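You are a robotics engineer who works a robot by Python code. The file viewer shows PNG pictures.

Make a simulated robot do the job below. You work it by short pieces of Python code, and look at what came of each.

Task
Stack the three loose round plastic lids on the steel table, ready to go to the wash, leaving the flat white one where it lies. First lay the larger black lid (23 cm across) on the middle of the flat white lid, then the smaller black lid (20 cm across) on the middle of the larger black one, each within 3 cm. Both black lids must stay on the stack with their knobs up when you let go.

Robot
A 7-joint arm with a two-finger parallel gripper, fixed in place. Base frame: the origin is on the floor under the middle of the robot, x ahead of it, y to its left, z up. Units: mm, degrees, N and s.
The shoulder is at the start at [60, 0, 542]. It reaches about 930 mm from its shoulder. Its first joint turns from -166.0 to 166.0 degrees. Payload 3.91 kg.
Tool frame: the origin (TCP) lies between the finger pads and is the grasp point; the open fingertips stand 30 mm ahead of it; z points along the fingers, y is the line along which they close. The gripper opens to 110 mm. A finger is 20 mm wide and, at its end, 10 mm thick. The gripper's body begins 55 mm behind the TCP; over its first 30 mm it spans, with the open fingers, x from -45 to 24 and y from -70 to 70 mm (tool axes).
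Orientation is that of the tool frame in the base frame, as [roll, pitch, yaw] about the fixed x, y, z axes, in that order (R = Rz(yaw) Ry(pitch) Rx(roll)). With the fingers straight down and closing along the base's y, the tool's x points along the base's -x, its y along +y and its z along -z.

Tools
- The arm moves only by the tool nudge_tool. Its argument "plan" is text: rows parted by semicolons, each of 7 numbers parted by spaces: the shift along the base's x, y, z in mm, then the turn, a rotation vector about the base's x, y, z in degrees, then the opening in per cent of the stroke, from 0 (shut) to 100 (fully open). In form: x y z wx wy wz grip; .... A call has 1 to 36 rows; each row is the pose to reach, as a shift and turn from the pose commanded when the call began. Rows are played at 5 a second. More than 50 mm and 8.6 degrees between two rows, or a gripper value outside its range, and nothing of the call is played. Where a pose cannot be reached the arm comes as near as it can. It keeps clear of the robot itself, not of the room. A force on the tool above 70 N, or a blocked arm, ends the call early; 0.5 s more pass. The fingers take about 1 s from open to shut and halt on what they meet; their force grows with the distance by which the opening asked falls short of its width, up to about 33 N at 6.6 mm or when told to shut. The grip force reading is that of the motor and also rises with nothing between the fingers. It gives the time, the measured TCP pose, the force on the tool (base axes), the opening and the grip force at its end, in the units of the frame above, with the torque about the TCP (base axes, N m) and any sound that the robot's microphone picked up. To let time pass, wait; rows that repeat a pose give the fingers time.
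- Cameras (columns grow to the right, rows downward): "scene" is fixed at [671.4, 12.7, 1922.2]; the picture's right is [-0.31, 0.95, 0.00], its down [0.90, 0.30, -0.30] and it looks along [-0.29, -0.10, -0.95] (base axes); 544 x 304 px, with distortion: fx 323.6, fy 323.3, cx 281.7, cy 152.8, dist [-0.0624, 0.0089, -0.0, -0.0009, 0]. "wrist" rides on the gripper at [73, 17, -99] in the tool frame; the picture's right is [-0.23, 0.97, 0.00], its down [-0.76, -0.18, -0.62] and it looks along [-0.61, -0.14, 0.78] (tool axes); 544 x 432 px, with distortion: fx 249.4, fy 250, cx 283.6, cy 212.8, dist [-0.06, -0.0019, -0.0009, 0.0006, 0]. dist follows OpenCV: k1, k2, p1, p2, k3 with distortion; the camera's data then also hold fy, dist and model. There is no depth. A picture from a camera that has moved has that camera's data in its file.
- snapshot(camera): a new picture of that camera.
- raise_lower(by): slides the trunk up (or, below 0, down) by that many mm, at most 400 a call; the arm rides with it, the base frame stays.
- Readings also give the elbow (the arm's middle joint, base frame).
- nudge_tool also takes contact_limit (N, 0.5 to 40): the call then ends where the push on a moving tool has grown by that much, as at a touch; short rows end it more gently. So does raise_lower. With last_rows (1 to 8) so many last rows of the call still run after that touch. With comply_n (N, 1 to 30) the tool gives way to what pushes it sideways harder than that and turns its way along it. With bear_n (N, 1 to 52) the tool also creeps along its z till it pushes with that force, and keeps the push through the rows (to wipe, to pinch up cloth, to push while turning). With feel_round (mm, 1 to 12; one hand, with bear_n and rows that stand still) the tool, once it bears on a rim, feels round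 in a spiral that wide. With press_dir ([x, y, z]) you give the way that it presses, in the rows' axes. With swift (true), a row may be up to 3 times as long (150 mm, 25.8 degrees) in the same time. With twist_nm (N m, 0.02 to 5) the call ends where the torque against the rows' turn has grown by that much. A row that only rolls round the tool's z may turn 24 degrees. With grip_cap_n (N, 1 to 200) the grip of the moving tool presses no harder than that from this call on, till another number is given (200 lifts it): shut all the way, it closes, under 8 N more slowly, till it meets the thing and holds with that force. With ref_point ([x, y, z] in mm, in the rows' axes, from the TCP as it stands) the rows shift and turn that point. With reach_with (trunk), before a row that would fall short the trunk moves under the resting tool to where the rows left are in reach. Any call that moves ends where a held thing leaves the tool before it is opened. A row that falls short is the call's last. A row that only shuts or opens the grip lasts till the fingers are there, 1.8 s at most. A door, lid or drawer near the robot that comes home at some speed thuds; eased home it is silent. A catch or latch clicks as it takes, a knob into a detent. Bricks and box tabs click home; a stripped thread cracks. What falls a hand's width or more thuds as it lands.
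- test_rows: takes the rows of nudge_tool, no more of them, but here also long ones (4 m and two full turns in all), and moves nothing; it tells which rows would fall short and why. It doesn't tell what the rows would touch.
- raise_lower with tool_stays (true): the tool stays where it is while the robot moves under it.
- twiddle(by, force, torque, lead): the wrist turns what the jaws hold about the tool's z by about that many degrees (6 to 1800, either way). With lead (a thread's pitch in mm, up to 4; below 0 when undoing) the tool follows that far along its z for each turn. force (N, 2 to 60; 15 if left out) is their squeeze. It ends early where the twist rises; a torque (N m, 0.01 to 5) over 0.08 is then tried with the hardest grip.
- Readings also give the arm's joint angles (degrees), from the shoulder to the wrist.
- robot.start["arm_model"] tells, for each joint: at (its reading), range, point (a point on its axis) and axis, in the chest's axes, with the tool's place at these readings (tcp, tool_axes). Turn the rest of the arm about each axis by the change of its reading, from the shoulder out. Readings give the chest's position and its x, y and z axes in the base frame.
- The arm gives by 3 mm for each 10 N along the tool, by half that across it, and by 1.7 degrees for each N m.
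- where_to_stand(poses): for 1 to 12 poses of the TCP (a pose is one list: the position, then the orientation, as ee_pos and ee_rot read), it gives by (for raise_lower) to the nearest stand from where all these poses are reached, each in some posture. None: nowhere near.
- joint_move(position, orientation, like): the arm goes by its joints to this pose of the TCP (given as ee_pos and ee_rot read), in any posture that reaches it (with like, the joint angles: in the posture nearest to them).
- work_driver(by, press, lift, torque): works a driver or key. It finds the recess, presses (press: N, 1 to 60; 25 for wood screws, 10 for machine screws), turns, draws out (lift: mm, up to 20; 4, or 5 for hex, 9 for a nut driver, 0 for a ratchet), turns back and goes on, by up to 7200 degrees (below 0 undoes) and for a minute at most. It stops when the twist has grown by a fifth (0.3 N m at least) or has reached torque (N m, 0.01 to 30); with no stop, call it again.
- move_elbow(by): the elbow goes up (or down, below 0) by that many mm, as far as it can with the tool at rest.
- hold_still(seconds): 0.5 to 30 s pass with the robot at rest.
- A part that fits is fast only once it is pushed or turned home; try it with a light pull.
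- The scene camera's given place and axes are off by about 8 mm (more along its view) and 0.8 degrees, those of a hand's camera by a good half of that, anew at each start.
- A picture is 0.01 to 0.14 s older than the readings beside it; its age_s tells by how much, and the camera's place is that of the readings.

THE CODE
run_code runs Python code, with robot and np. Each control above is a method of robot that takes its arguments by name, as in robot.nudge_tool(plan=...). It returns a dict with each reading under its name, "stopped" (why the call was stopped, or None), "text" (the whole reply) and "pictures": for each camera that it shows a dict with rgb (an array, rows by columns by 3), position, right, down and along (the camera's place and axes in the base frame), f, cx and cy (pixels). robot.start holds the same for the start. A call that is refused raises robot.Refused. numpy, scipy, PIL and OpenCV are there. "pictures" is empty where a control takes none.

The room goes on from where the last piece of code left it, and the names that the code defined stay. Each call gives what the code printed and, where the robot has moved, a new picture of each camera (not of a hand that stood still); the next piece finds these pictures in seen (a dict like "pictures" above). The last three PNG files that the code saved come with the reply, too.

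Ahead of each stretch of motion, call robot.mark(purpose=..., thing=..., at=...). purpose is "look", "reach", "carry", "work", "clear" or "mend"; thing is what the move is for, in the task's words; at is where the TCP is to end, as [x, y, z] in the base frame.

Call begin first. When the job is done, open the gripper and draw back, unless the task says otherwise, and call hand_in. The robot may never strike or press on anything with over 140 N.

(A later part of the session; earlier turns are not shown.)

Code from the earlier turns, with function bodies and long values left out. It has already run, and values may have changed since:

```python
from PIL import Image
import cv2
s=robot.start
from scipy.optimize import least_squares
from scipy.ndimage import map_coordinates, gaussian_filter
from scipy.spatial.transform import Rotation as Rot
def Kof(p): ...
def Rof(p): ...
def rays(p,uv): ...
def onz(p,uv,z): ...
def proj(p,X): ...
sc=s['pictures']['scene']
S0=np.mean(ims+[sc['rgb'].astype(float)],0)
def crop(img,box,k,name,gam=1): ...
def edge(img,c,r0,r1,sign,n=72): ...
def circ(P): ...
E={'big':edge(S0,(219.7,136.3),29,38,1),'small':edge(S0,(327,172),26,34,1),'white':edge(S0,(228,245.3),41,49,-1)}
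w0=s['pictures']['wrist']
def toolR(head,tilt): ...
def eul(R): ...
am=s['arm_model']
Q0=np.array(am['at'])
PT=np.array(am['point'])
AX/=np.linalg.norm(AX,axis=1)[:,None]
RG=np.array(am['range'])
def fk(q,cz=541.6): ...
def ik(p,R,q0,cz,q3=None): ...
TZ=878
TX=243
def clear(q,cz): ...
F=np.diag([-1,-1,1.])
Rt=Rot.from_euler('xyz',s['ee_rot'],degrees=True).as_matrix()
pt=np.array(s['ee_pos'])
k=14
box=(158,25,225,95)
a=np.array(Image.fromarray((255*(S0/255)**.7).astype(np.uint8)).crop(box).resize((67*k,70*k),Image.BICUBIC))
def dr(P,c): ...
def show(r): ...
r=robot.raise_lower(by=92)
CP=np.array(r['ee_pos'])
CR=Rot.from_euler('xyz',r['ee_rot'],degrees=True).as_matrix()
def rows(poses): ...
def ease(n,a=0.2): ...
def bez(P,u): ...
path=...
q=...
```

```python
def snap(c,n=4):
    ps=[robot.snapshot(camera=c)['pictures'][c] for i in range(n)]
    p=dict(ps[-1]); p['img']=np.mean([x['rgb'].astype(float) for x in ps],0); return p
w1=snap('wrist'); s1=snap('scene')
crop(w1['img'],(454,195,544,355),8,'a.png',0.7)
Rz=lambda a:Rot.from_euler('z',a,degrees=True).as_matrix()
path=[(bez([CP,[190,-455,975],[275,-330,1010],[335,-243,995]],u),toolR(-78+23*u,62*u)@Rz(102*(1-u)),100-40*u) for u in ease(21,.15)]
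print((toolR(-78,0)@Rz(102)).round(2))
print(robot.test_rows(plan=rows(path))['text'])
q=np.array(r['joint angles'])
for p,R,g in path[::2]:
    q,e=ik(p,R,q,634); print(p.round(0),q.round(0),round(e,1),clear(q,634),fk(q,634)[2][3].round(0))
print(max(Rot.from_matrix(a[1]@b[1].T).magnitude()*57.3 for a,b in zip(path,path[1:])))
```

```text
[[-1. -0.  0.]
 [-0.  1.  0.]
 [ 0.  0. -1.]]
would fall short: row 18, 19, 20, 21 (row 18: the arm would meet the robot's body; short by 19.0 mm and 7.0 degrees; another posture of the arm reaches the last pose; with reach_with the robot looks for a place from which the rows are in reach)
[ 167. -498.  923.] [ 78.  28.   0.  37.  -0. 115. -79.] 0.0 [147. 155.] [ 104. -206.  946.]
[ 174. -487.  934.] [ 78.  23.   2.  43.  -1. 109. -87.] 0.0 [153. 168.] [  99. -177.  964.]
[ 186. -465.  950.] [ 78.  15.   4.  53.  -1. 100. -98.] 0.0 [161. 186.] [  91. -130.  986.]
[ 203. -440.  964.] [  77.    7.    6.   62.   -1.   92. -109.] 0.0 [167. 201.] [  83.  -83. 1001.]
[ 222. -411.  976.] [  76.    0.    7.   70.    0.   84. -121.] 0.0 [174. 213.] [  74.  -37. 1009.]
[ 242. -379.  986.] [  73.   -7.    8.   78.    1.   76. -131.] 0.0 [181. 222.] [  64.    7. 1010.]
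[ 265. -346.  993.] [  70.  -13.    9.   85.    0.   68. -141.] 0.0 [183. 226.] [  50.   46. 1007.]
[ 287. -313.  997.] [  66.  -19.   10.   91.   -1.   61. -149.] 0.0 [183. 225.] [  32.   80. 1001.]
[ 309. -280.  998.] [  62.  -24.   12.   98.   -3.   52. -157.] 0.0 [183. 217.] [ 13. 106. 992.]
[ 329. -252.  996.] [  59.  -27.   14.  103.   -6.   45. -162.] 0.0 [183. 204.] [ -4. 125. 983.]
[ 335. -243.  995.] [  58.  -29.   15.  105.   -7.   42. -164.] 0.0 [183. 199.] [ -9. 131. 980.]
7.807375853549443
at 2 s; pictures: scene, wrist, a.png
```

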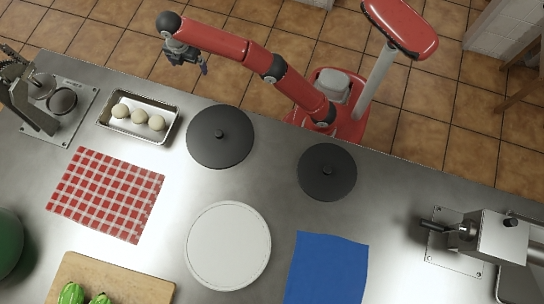

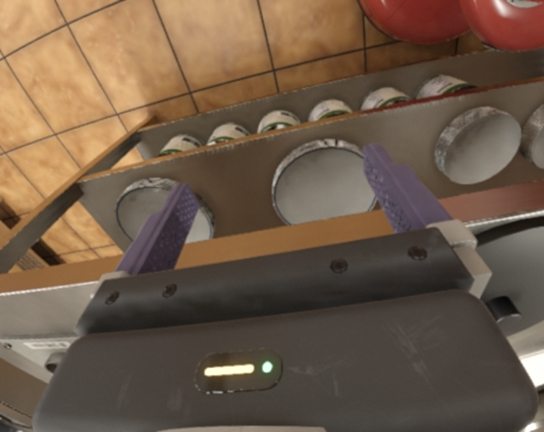

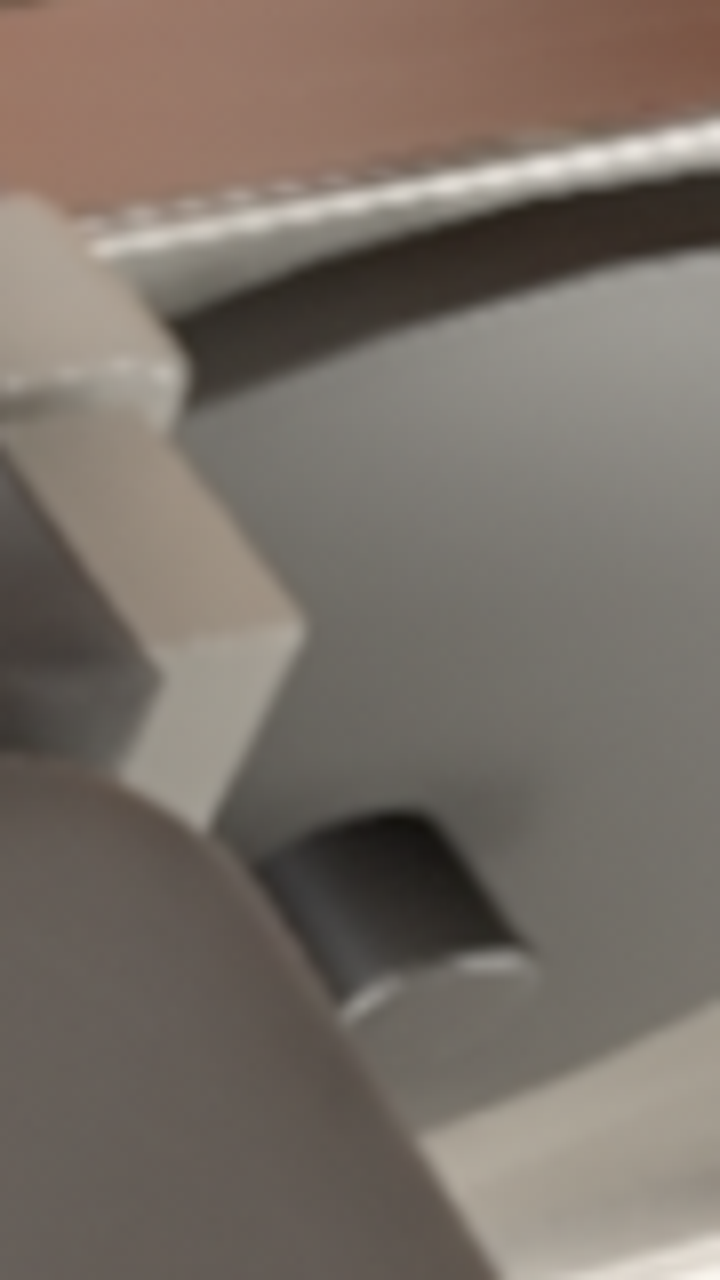

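```python
def tri(obs):
    A=np.zeros((3,3));b=np.zeros(3)
    for p,uv in obs:
        d=rays(p,[uv])[0];M=np.eye(3)-np.outer(d,d);A+=M;b+=M@p['position']
    X=np.linalg.solve(A,b); return X,[np.round(proj(p,X)[0]-uv,1) for p,uv in obs]
c=lambda u,v:(454+u/8-.5,195+v/8-.5)
kb=np.array((175+351/8-.5,95+305/8-.5))
for off in ((0,0),(3,3)):
    X,e=tri([(w1,c(432,1003)),(sc,kb+off)]);print(X,e)
    D=np.linalg.norm((X-w1['position'])[:2])-13
    for uv in (c(335,826),c(425,968)):
        d=rays(w1,[uv])[0]; print('  ',w1['position']+d*D/np.linalg.norm(d[:2]))
    for uv in (c(450,215),c(500,300)):
        d=rays(w1,[uv])[0]; print('  rim',w1['position']+d*(D+13-117)/np.linalg.norm(d[:2]))
for H in (-60,-65):
 for mid in (-90,-105,-120):
  def ori(u):
    h=float(bez([-85,mid,H],u)); xa=-180+(180+H)*u
    return toolR(h,62*u)@Rz(h-xa)
  end=np.array([373,-303,990])-55*np.array([np.cos(np.radians(H)),np.sin(np.radians(H)),0])
  path=[(bez([CP,[195,-455,972],[290,-340,1005],end],u),ori(u),100-40*u) for u in ease(21,.15)]
  print(H,mid,robot.test_rows(plan=rows(path))['text'])
  q=np.array(r['joint angles'])
  for p,R,g in path[::2]: q,e=ik(p,R,q,634)
  print(p.round(0),q.round(0),round(e,1),clear(q,634),fk(q,634)[2][3].round(0))
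```

```text
[ 365.16745278 -314.70138198  905.42184711] [array([ 0.9, -0.5]), array([-0.3,  0.1])]
   [ 353.45675152 -320.47215989  886.38022544]
   [ 353.74892684 -320.94763831  906.21346915]
  rim [ 241.49818809 -344.06767     887.48308539]
  rim [ 242.85485707 -345.55832547  897.27845575]
[ 372.71322863 -305.69979451  901.02585901] [array([ 4.4, -2.3]), array([-1.4,  0.3])]
   [ 362.95297679 -314.6249529   881.51070528]
   [ 363.25576811 -315.11770752  902.06457682]
  rim [ 249.70844538 -336.52049839  880.1785653 ]
  rim [ 251.13967083 -338.09307364  890.51224547]
-60 -90 every row is in reach
[ 346. -255.  990.] [  55.  -25.   16.  104.  -20.   43. -150.] 0.0 [183. 191.] [ -5. 110. 988.]
-60 -105 every row is in reach
[ 346. -255.  990.] [  52.  -25.   14.  104.  -23.   44. -148.] 0.0 [183. 191.] [-10. 104. 989.]
-60 -120 every row is in reach
[ 346. -255.  990.] [  49.  -25.   12.  104.  -25.   44. -146.] 0.0 [183. 192.] [-15.  98. 990.]
-65 -90 every row is in reach
[ 350. -253.  990.] [  57.  -24.   20.  103.  -26.   46. -141.] 0.0 [183. 186.] [  5. 109. 990.]
-65 -105 every row is in reach
[ 350. -253.  990.] [  54.  -24.   18.  103.  -29.   47. -139.] 0.0 [183. 187.] [ -0. 103. 991.]
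-65 -120 every row is in reach
[ 350. -253.  990.] [  51.  -24.   17.  103.  -31.   48. -137.] 0.0 [183. 187.] [ -5.  97. 992.]
at 2 s; pictures: scene, wrist
```

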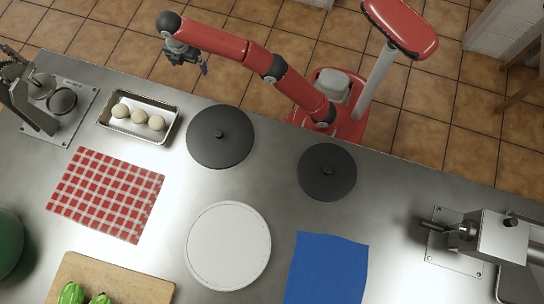

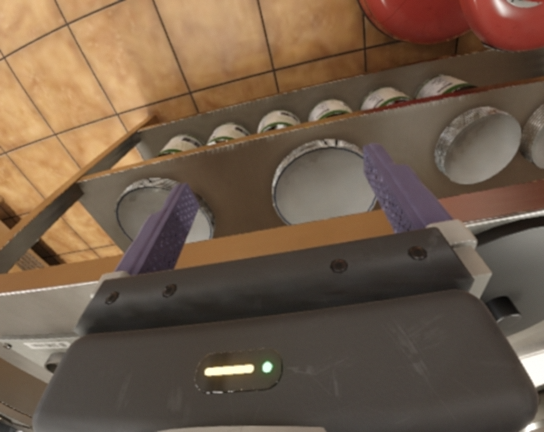

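```python
def go(path,**kw):
    global CP,CR,r
    t=robot.test_rows(plan=rows(path))['text']
    if 'every row' not in t: print('NOT RUN',t); return None
    r=robot.nudge_tool(plan=rows(path),**kw); show(r)
    if r['stopped'] is None: CP,CR=np.array(path[-1][0],float),path[-1][1]
    else: print(r['text']); CP=np.array(r['ee_pos']); CR=Rot.from_euler('xyz',r['ee_rot'],degrees=True).as_matrix()
    print('clear',clear(r['joint angles'],r['chest position'][2]),'cmd',CP.round(1),eul(CR).round(1))
    return r
H=-60;mid=-120
end=np.array([370,-310,975])-55*np.array([np.cos(np.radians(H)),np.sin(np.radians(H)),0])
path=[(bez([CP,[195,-455,972],[290,-340,1000],end],u),ori(u),100-45*u) for u in ease(22,.15)]
robot.mark(purpose='reach',thing='larger black lid',at=end.round(0).tolist())
go(path)
w2=snap('wrist');s2=snap('scene');r2=r
crop(w2['img'],(0,0,544,432),3,'a.png',0.8); crop(s2['img'],(150,30,350,190),7,'b.png',0.7)
```

```text
{'stopped': None, 'time_s': 7.5, 'ee_pos': [341.5, -260.3, 977.6], 'ee_rot': [-179.4, -62.1, -60.5], 'ft_force': [-0.9, 1.1, 0.0], 'ft_torque': [0.01, -0.03, 0.04], 'opening': 60.5, 'gripper_force': 0.0, 'joint angles': [27.2, -24.4, -0.9, 107.1, -40.0, 46.8, -133.9], 'elbow': [-47.0, 53.7, 991.0], "joints allow a turn about the tool's z of": [0.0, -50.0], 'trunk travel left (down, up)': [-189.0, 1.0], 'chest position': [-0.0, 0.1, 635.0]}
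clear [183. 187.] cmd [ 342.5 -262.4  975. ] [180. -62. -60.]
at 8 s; pictures: scene, wrist, a.png, b.png
```

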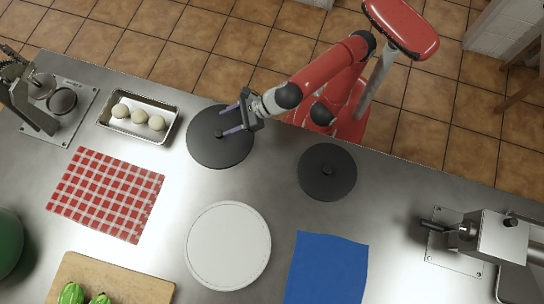

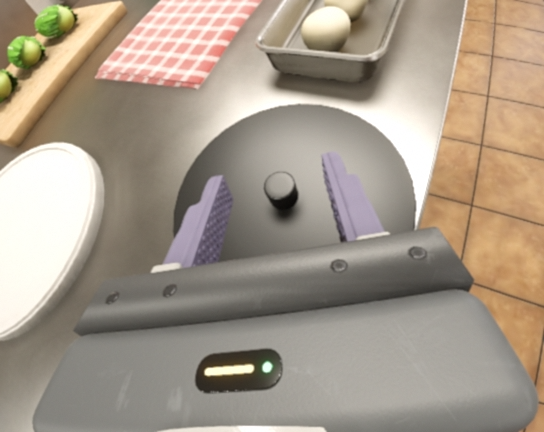

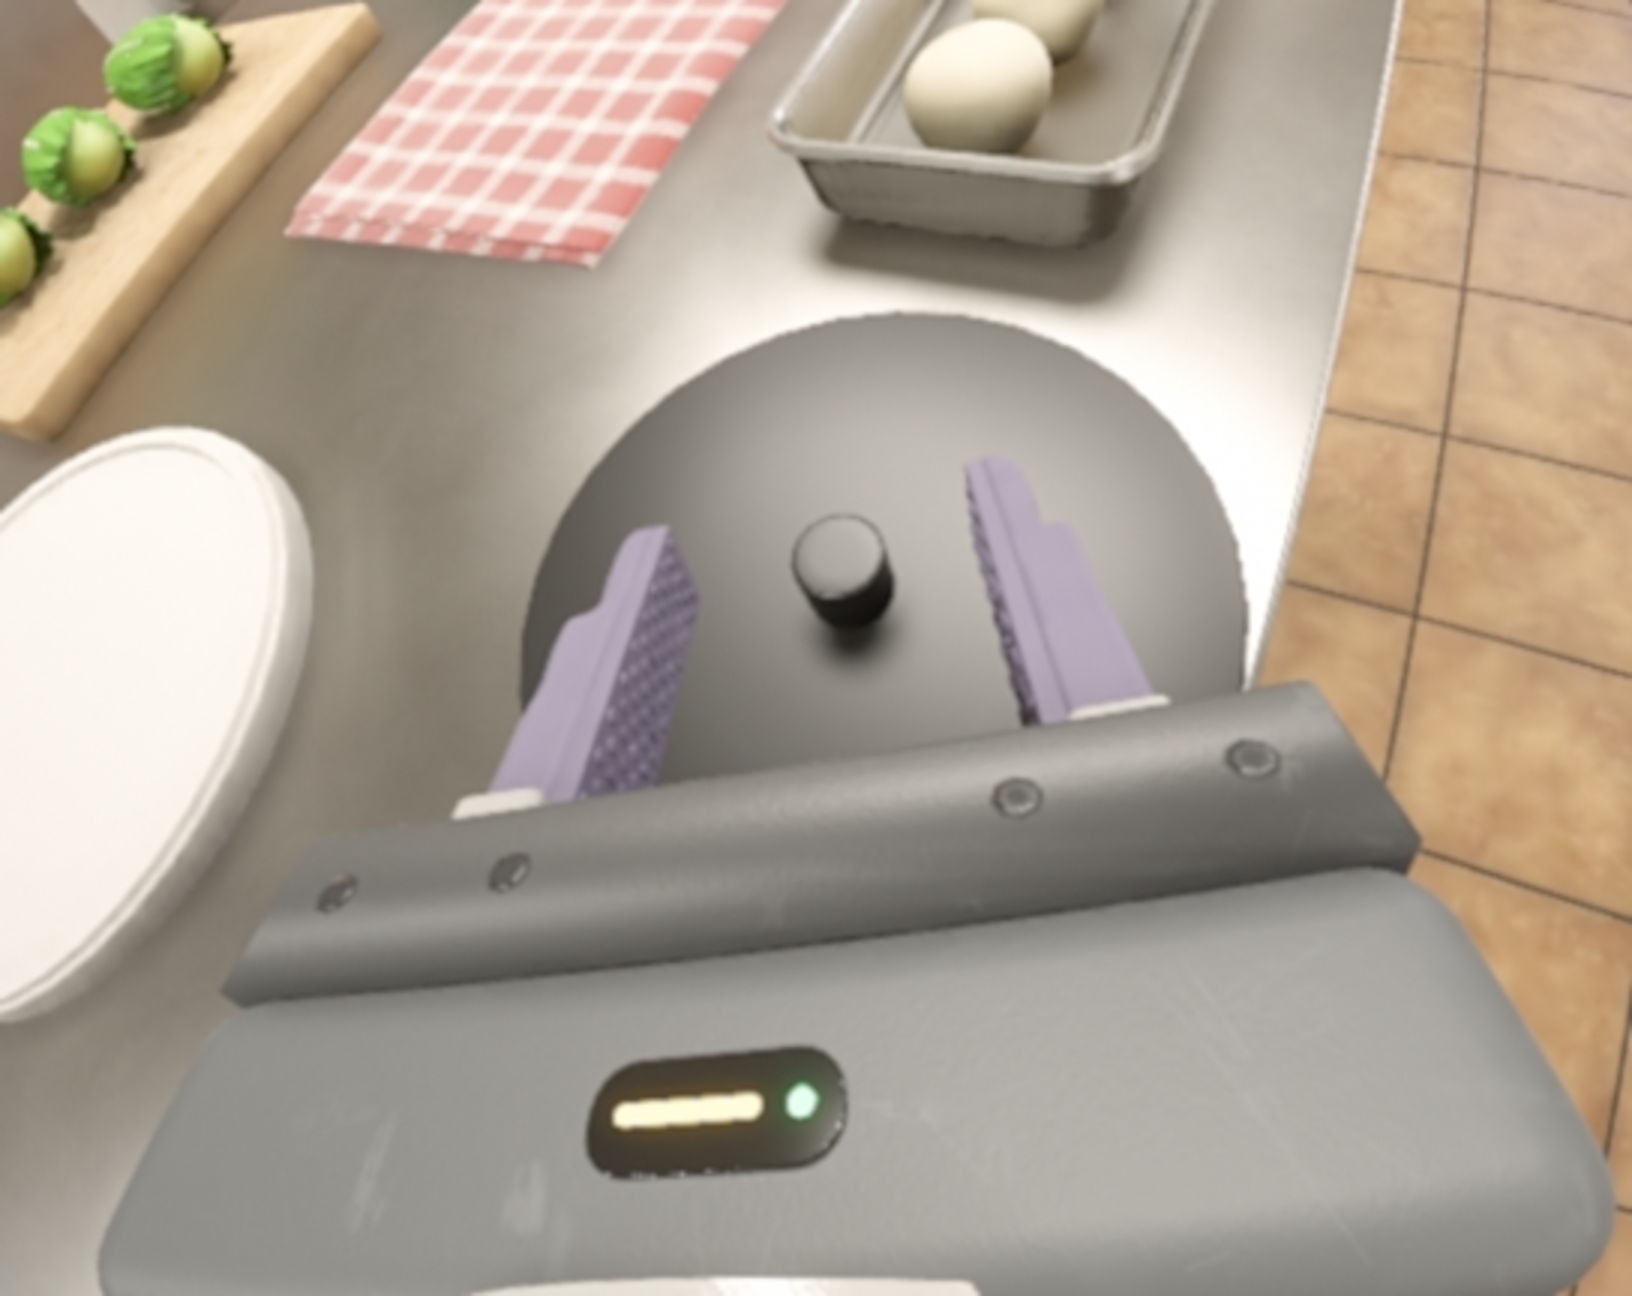

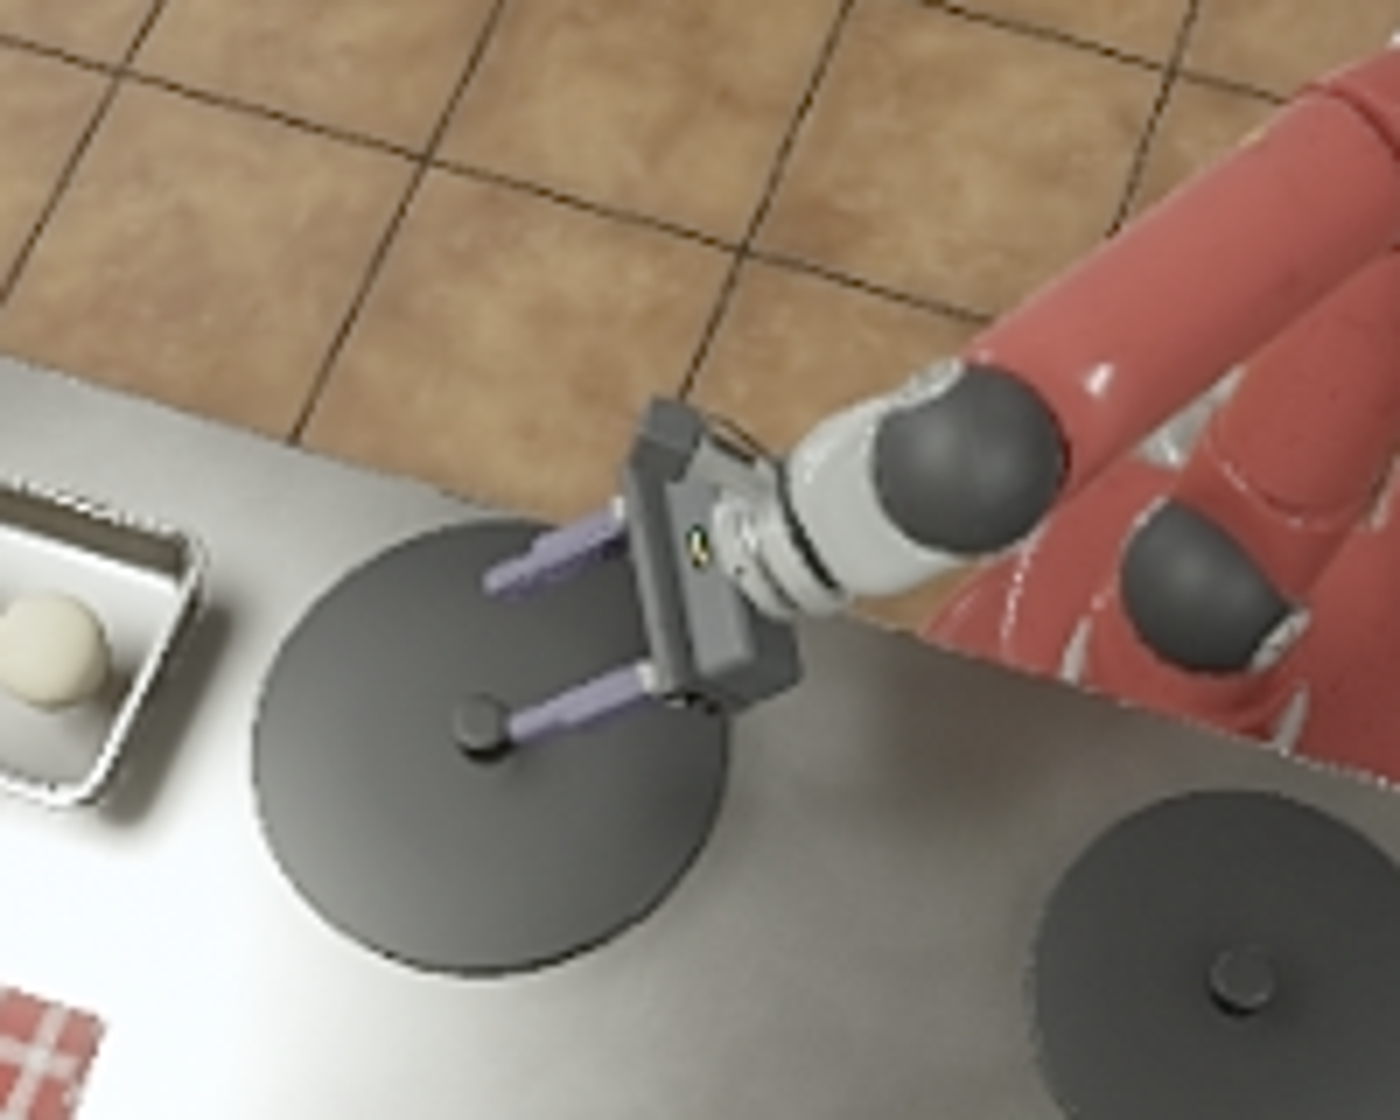

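```python
rr=robot.snapshot(camera='wrist'); show(rr); print(w2['position'],rr['pictures']['wrist']['position'], r['pictures']['wrist']['position'] if r['pictures'] else None)
k2=(841/3-.5,556/3-.5)
print(tri([(w1,c(432,1003)),(w2,k2)])); print(tri([(sc,kb),(w2,k2)]))
def pose(r): return np.array(r['ee_pos']),Rot.from_euler('xyz',r['ee_rot'],degrees=True).as_matrix()
def over(p,box,k,polys,name,gam=.8):
    img=p.get('img',p['rgb'])
    a=np.array(Image.fromarray((255*(img/255)**gam).astype(np.uint8)).crop(box).resize(((box[2]-box[0])*k,(box[3]-box[1])*k),Image.BICUBIC))
    for P in polys:
        uv=(proj(p,P)+.5-box[:2])*k; cv2.polylines(a,[uv.round().astype(np.int32)],True,(0,255,0),1)
    Image.fromarray(a).save(name)
def fingers(r):
    p,R=pose(r);o=r['opening']/2;out=[]
    for sg in(-1,1):
        out.append(p+np.array([[10,sg*o,30],[-10,sg*o,30],[-10,sg*o,-30],[10,sg*o,-30]])@R.T)
        out.append(p+np.array([[10,sg*o,30],[10,sg*(o+10),30],[10,sg*(o+10),-30],[10,sg*o,-30]])@R.T)
    return out
over(w2,(150,140,400,280),6,fingers(r2),'a.png'); over(s2,(205,80,305,150),12,fingers(r2),'b.png'); over(w0,(110,130,460,290),4,fingers(s),'c.png',.6)
for p_,r_ in((w0,s),(w2,r2)):
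    p,R=pose(r_);print(R.T@(p_['position']-p),(R.T@Rof(p_)).round(3).tolist())
```

```text
{'stopped': None, 'taken': ''}
[ 300.3 -223.  1088.2] [ 300.3 -223.  1088.2] None
(array([ 383.50918977, -305.11013055,  898.3815305 ]), [array([-0.2,  0.4]), array([0.2, 0.5])])
(array([ 372.18857376, -300.86415222,  925.05724176]), [array([1.7, 1. ]), array([ 3.5, -7.6])])
[  74.6          18.12369396 -101.03178568] [[-0.228, -0.76, -0.608], [0.974, -0.178, -0.142], [0.0, -0.624, 0.781]]
[ 73.06018985  16.46015028 -98.55131715] [[-0.229, -0.761, -0.607], [0.974, -0.18, -0.141], [-0.001, -0.623, 0.782]]
at 8 s; pictures: a.png, b.png, c.png
```

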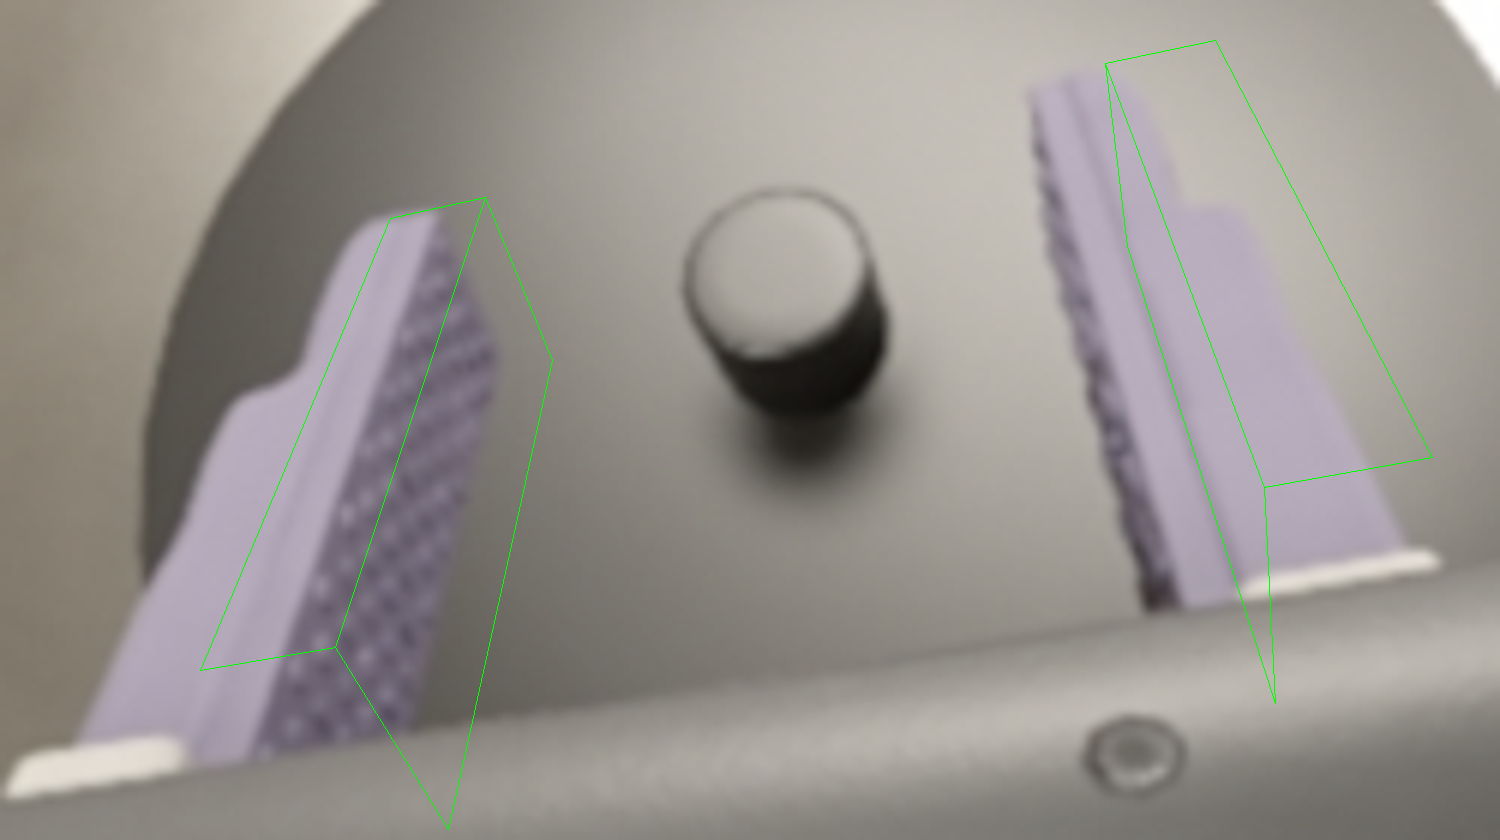

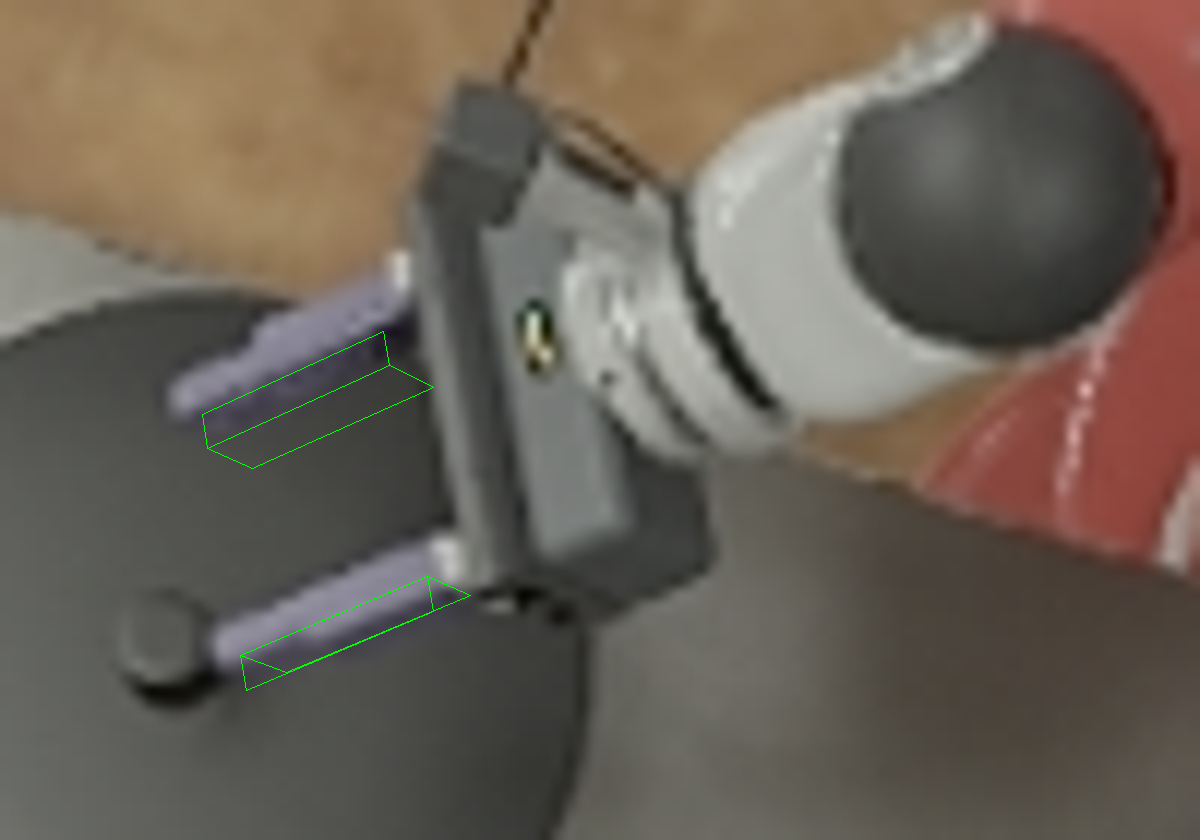

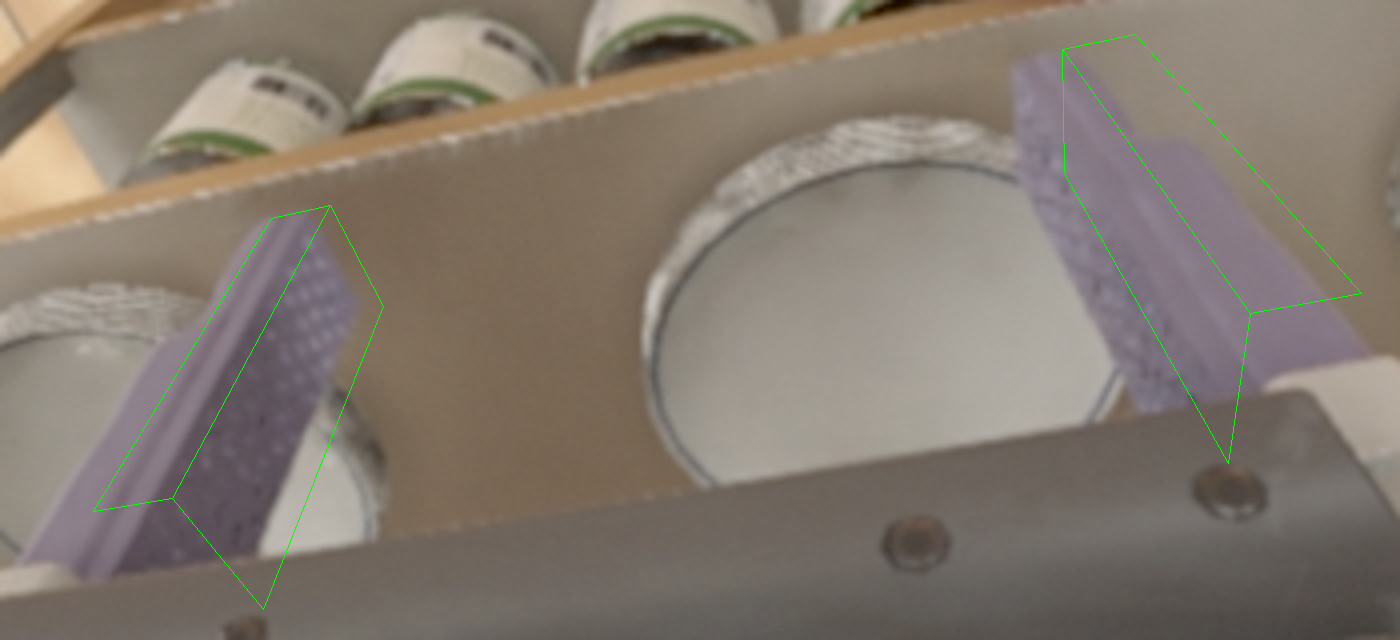

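```python
def adj(p,d):
    R=Rof(p); R2=R@Rot.from_rotvec(d[3:],degrees=True).as_matrix(); q=dict(p)
    q['position']=p['position']+R@d[:3]; q['right'],q['down'],q['along']=R2.T; return q
wt=dict(w2); wt['position']=np.array([73.2,17,-99.2]); Rm=np.array([[-0.228,-0.7605,-0.6078],[0.9737,-0.1785,-0.142],[0,-0.624,0.7813]]); wt['right'],wt['down'],wt['along']=Rm.T
px=lambda u,v,k,o:np.array([o[0]+u/k-.5,o[1]+v/k-.5])
def refine(img,pts,c,w=3,sign=0):
    g=img.mean(2);out=[]
    for p in pts:
        d=np.array(p)-c;d/=np.linalg.norm(d);t=np.arange(-w,w,.1)
        v=map_coordinates(g,[p[1]+t*d[1],p[0]+t*d[0]],order=3);dv=np.gradient(gaussian_filter(v,4))
        out.append(p+t[np.argmax(dv*sign if sign else abs(dv))]*d)
    return np.array(out)
rim2=refine(w2['img'],[px(u,v,3,(0,0)) for u,v in [(521,680),(528,600),(555,520),(610,440),(690,372),(790,326),(900,311),(1000,322),(1100,365),(1180,440),(1228,530),(1247,620)]],np.array([292,210.]),4,1)
wh2=refine(w2['img'],[px(u,v,3,(0,0)) for u,v in [(20,495),(70,457),(130,432),(190,427),(240,443)]],np.array([30,230.]),3,-1)
o2=r2['opening']/2
FT=[([10,-o2,30],px(437,211,6,(150,140))),([10,o2,30],px(1030,88,6,(150,140))),([-10,-o2,30],px(498,357,6,(150,140))),([10,-55,30],px(308,213,4,(110,130))),([10,55,30],px(1013,66,4,(110,130))),([-10,-55,30],px(359,304,4,(110,130)))]
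p2,R2=pose(r2)
SF=[(p2+R2@[10,o2+5,30],px(170,398,12,(205,80))),(p2+R2@[10,-o2-5,30],px(214,648,12,(205,80)))]
k2=px(778,272,6,(150,140))
cl=[(px(597,266,3,(0,0)),px(495,524,3,(0,0))),(px(285,235,3,(0,0)),px(411,736,3,(0,0)))]
ed={'w0':[(2,370.5),(45,373.5),(512,337.5),(541,331.5)],'w1':[c(100,247),c(400,192),c(700,135)],'w2':[px(1396,20,3,(0,0)),px(1340,340,3,(0,0)),px(1255,680,3,(0,0))],'sc':[(41.5,48.5),px(1000,258,8,(175,95)),px(1500,415,8,(175,95)),(543,202.5)]}
def res(x):
    dw,ds=x[:6],x[6:12];K=x[12:15];zr,rb=x[15:17];tx,tz=x[17:19];W=x[23:27]
    A={n:adj(p,dw) for n,p in(('w0',w0),('w1',w1),('w2',w2),('wt',wt))};A['sc']=adj(sc,ds);o=[]
    o+=[dw[:3]/3,dw[3:]/.35,ds[:3]/np.array([6,6,10]),ds[3:]/.6]
    for P,uv in FT:o.append((proj(A['wt'],P)[0]-uv)/1.2)
    for P,uv in SF:o.append((proj(A['sc'],P)[0]-uv)/.7)
    o+=[(proj(A['w1'],K)[0]-c(432,1003))/1.2,(proj(A['w2'],K)[0]-k2)/.7,(proj(A['sc'],K)[0]-kb)/.4]
    for n,e,sg in(('w2',rim2,1),('sc',E['big'][36::3],1.5)):
        P=onz(A[n],e,zr);o.append((np.linalg.norm(P[:,:2]-K[:2],axis=1)-rb)/sg)
    for n,e,sg in(('w2',wh2,2),('sc',E['white'][::4],1.5)):
        P=onz(A[n],e,W[2]);o.append((np.linalg.norm(P[:,:2]-W[:2],axis=1)-W[3])/sg)
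    for i,(a,b) in enumerate(cl):
        P=[*x[19+2*i:21+2*i],tz+2];o+=[(proj(A['w2'],P)[0]-a)/1.2,(proj(A['sc'],P)[0]-b)/.6]
    for n,e in ed.items():
        d=rays(A[n],e);pp=A[n]['position'];o.append(((tx-pp[0])*d[:,2]-(tz-pp[2])*d[:,0])/np.hypot(d[:,0],d[:,2])/2.5)
    return np.concatenate(o)
x0=np.r_[np.zeros(12),375,-305,903,880,117,245,865,520,-440,760,-440,700,-150,880,137]
sol=least_squares(res,x0,loss='soft_l1');X=sol.x;np.set_printoptions(suppress=True,linewidth=150)
print(X.round(2));print(np.sqrt(np.diag(np.linalg.inv(sol.jac.T@sol.jac))).round(1));print(sol.fun.round(1))
DW,DS=X[:6],X[6:12];SC=adj(sc,DS);K=X[12:15]
def ring(c,rad,z): a=np.linspace(0,2*np.pi,60);return np.c_[c[0]+rad*np.cos(a),c[1]+rad*np.sin(a),np.full(60,z)]
over(adj(w2,DW),(245,155,325,225),12,[ring(K,13,K[2]),ring(K,13,K[2]-20)],'a.png')
over(adj(w1,DW),(454,195,544,355),8,[ring(K,13,K[2]),ring(K,13,K[2]-20),ring(K,X[16],X[15]),ring(K,X[16],X[18])],'b.png')
```

```text
[   4.02   -1.04   -8.     -0.32    0.76    0.02   -0.29   -0.68   19.47   -0.41    0.22   -0.01  372.3  -301.59  911.66  889.52  114.31  253.98
  876.61  555.68 -423.01  787.58 -416.08  691.43 -148.79  895.77  131.1 ]
[ 0.9  1.   1.1  0.3  0.3  0.2  5.1  5.1 11.3  0.3  0.3  0.1  1.2  0.9  2.   2.1  1.3  1.3  1.5  3.6  2.8  5.7  2.9  4.7  1.8  2.6  1.7]
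[ 1.3 -0.3 -2.7 -0.9  2.2  0.1 -0.  -0.1  1.9 -0.7  0.4 -0.   0.3 -0.6 -0.9 -0.6  1.   0.5 -0.2 -0.7 -0.2 -1.1  0.2  0.7  0.7 -0.2  0.2 -0.7 -0.6
  1.5 -0.5  1.1 -0.2 -0.1 -0.1  0.   0.5 -0.  -0.2  0.   0.4 -0.  -0.4 -0.5 -0.3 -0.1  0.1  0.5  0.1 -0.2 -0.1 -0.5  0.3 -0.   0.8  0.1  0.1  0.1
  0.   0.1  0.   1.   2.3 -0.9  0.3  0.6  1.2  1.8  2.3 -5.8 -5.3 -5.1 -4.4 -0.   0.3  1.4  1.4 -0.1 -0.9 -0.7 -1.1  0.8 -0.8  1.   1.7  0.5 -0.9
  0.7  0.5 -0.4 -0.4  0.6  0.6 -0.1 -0.2 -0.2  0.3 -0.6 -0.2  0.1  0.3  0.7 -0.3]
at 8 s; pictures: a.png, b.png
```

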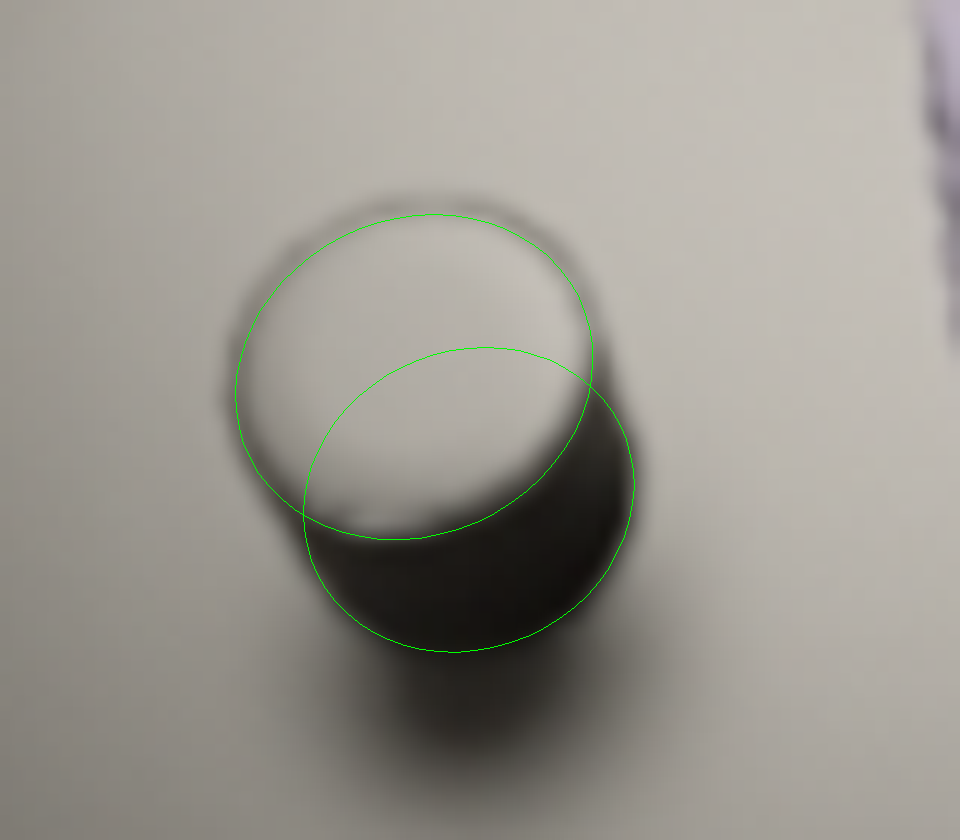

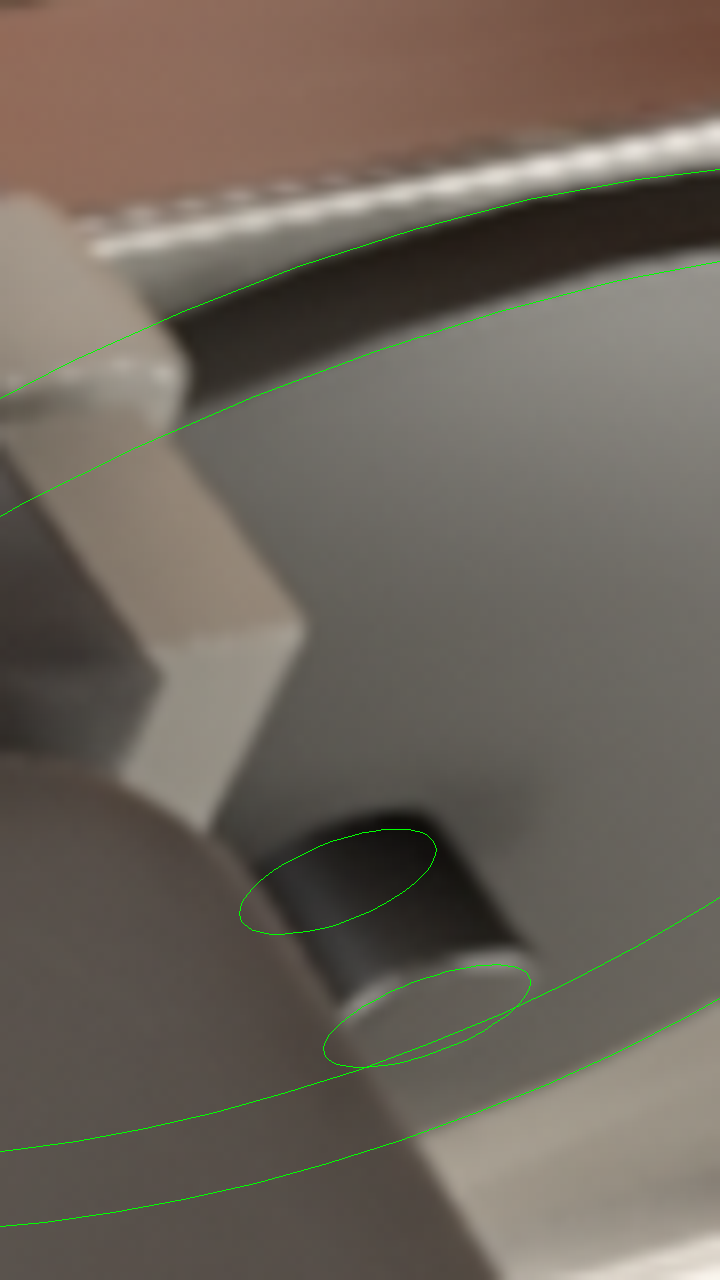

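```python
Rg=toolR(-60,62); Tg=np.array([K[0],K[1],909.])-17*Rg[:,2]
CP=CP+0.7*(np.array(r2['ee_pos'])-CP)   # re-anchor on the readings
robot.mark(purpose='reach',thing='larger black lid',at=Tg.round(0).tolist())
e_=Tg+[0,0,11]
go([(bez([CP,e_+[0,0,22],e_],u),Rg,55-10*u) for u in ease(7,.3)])
w3=snap('wrist');s3=snap('scene');r3=r
over(adj(w3,DW),(180,130,400,310),6,[ring(K,13.3,K[2]),ring(K,13.3,K[2]-20)]+fingers(r3),'a.png')
over(adj(s3,DS),(180,90,300,180),10,[ring(K,13.3,K[2])]+fingers(r3),'b.png')
```

```text
{'stopped': None, 'time_s': 9.3, 'ee_pos': [364.4, -288.1, 926.1], 'ee_rot': [-179.5, -62.1, -60.5], 'ft_force': [0.4, 0.6, -0.7], 'ft_torque': [0.03, 0.01, -0.01], 'opening': 50.6, 'gripper_force': 0.1, 'joint angles': [29.7, -20.5, -1.5, 112.8, -44.7, 37.6, -127.6], 'elbow': [-22.1, 44.5, 999.4], "joints allow a turn about the tool's z of": [360.0, -50.0], 'trunk travel left (down, up)': [-189.0, 1.0], 'chest position': [0.1, 0.0, 635.0]}
clear [183. 143.] cmd [ 364.8 -288.6  928. ] [180. -62. -60.]
at 9 s; pictures: scene, wrist, a.png, b.png
```

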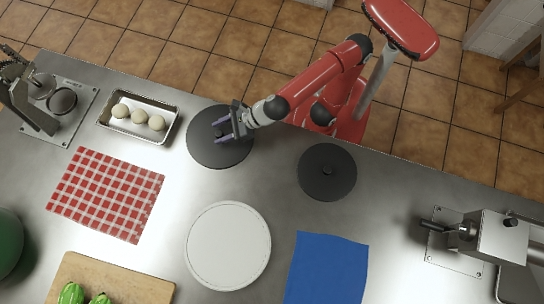

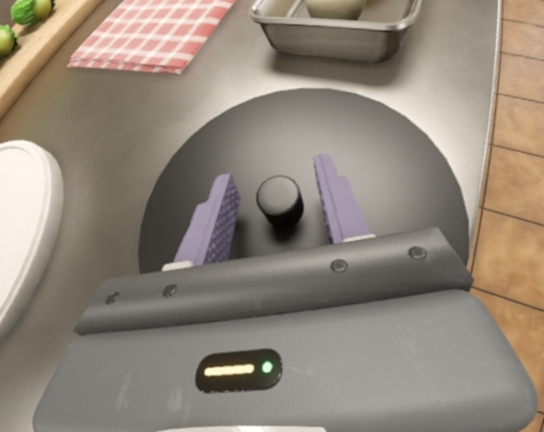

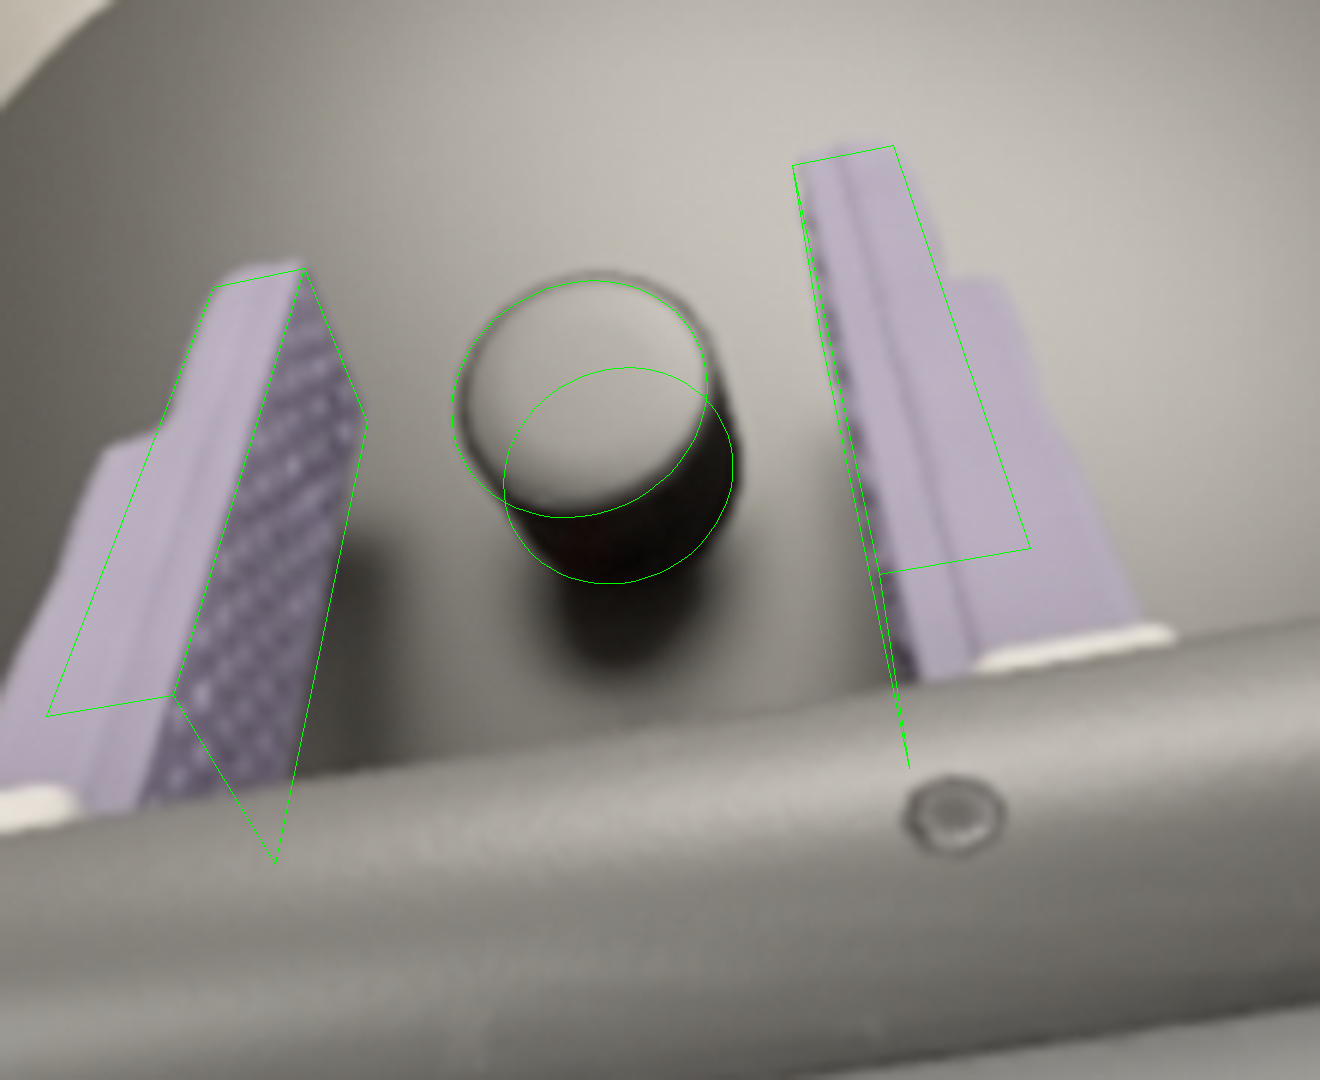

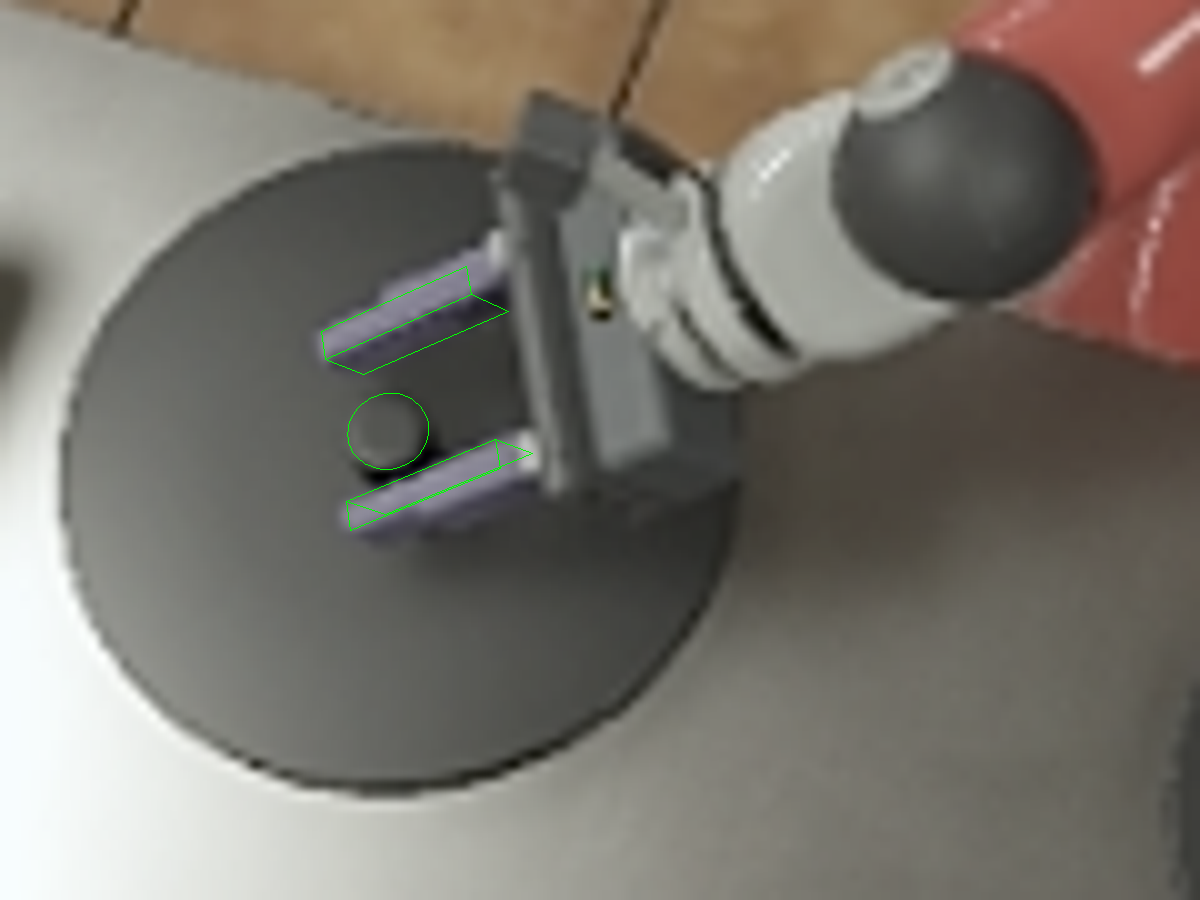

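```python
e_=CP+[0,0,-9]+0.6*Rg[:,1]
go([((CP+e_)/2,Rg,40),(e_,Rg,34)],contact_limit=4)
if r['stopped'] is None:
    go([(CP,Rg,0)])
w4=snap('wrist');s4=snap('scene');r4=r
over(adj(w4,DW),(100,50,500,310),4,[ring(K,13.3,K[2]),ring(K,X[16],X[15])]+fingers(r4),'a.png')
```

```text
{'stopped': None, 'time_s': 10.1, 'ee_pos': [363.9, -288.7, 917.8], 'ee_rot': [-179.5, -62.1, -60.5], 'ft_force': [0.2, -0.6, 0.7], 'ft_torque': [0.01, 0.02, -0.03], 'opening': 36.7, 'gripper_force': 0.1, 'joint angles': [30.3, -20.6, -1.1, 114.3, -45.8, 36.4, -126.2], 'elbow': [-24.5, 48.6, 998.5], "joints allow a turn about the tool's z of": [360.0, -50.0], 'trunk travel left (down, up)': [-189.0, 1.0], 'chest position': [0.1, 0.0, 635.0]}
clear [183. 135.] cmd [ 364.3 -288.9  919. ] [180. -62. -60.]
{'stopped': None, 'time_s': 10.7, 'ee_pos': [363.0, -289.4, 917.3], 'ee_rot': [-179.6, -62.1, -60.5], 'ft_force': [0.6, 1.0, -0.7], 'mean force': [-0.04, -0.18, -0.1], 'ft_torque': [-0.01, -0.02, 0.01], 'opening': 26.5, 'gripper_force': 32.6, 'joint angles': [30.3, -20.5, -1.2, 114.3, -45.8, 36.3, -126.2], 'elbow': [-24.5, 48.6, 998.5], "joints allow a turn about the tool's z of": [360.0, -50.0], 'trunk travel left (down, up)': [-189.0, 1.0], 'chest position': [0.1, 0.0, 635.0]}
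clear [183. 135.] cmd [ 364.3 -288.9  919. ] [180. -62. -60.]
at 11 s; pictures: scene, wrist, a.png
```

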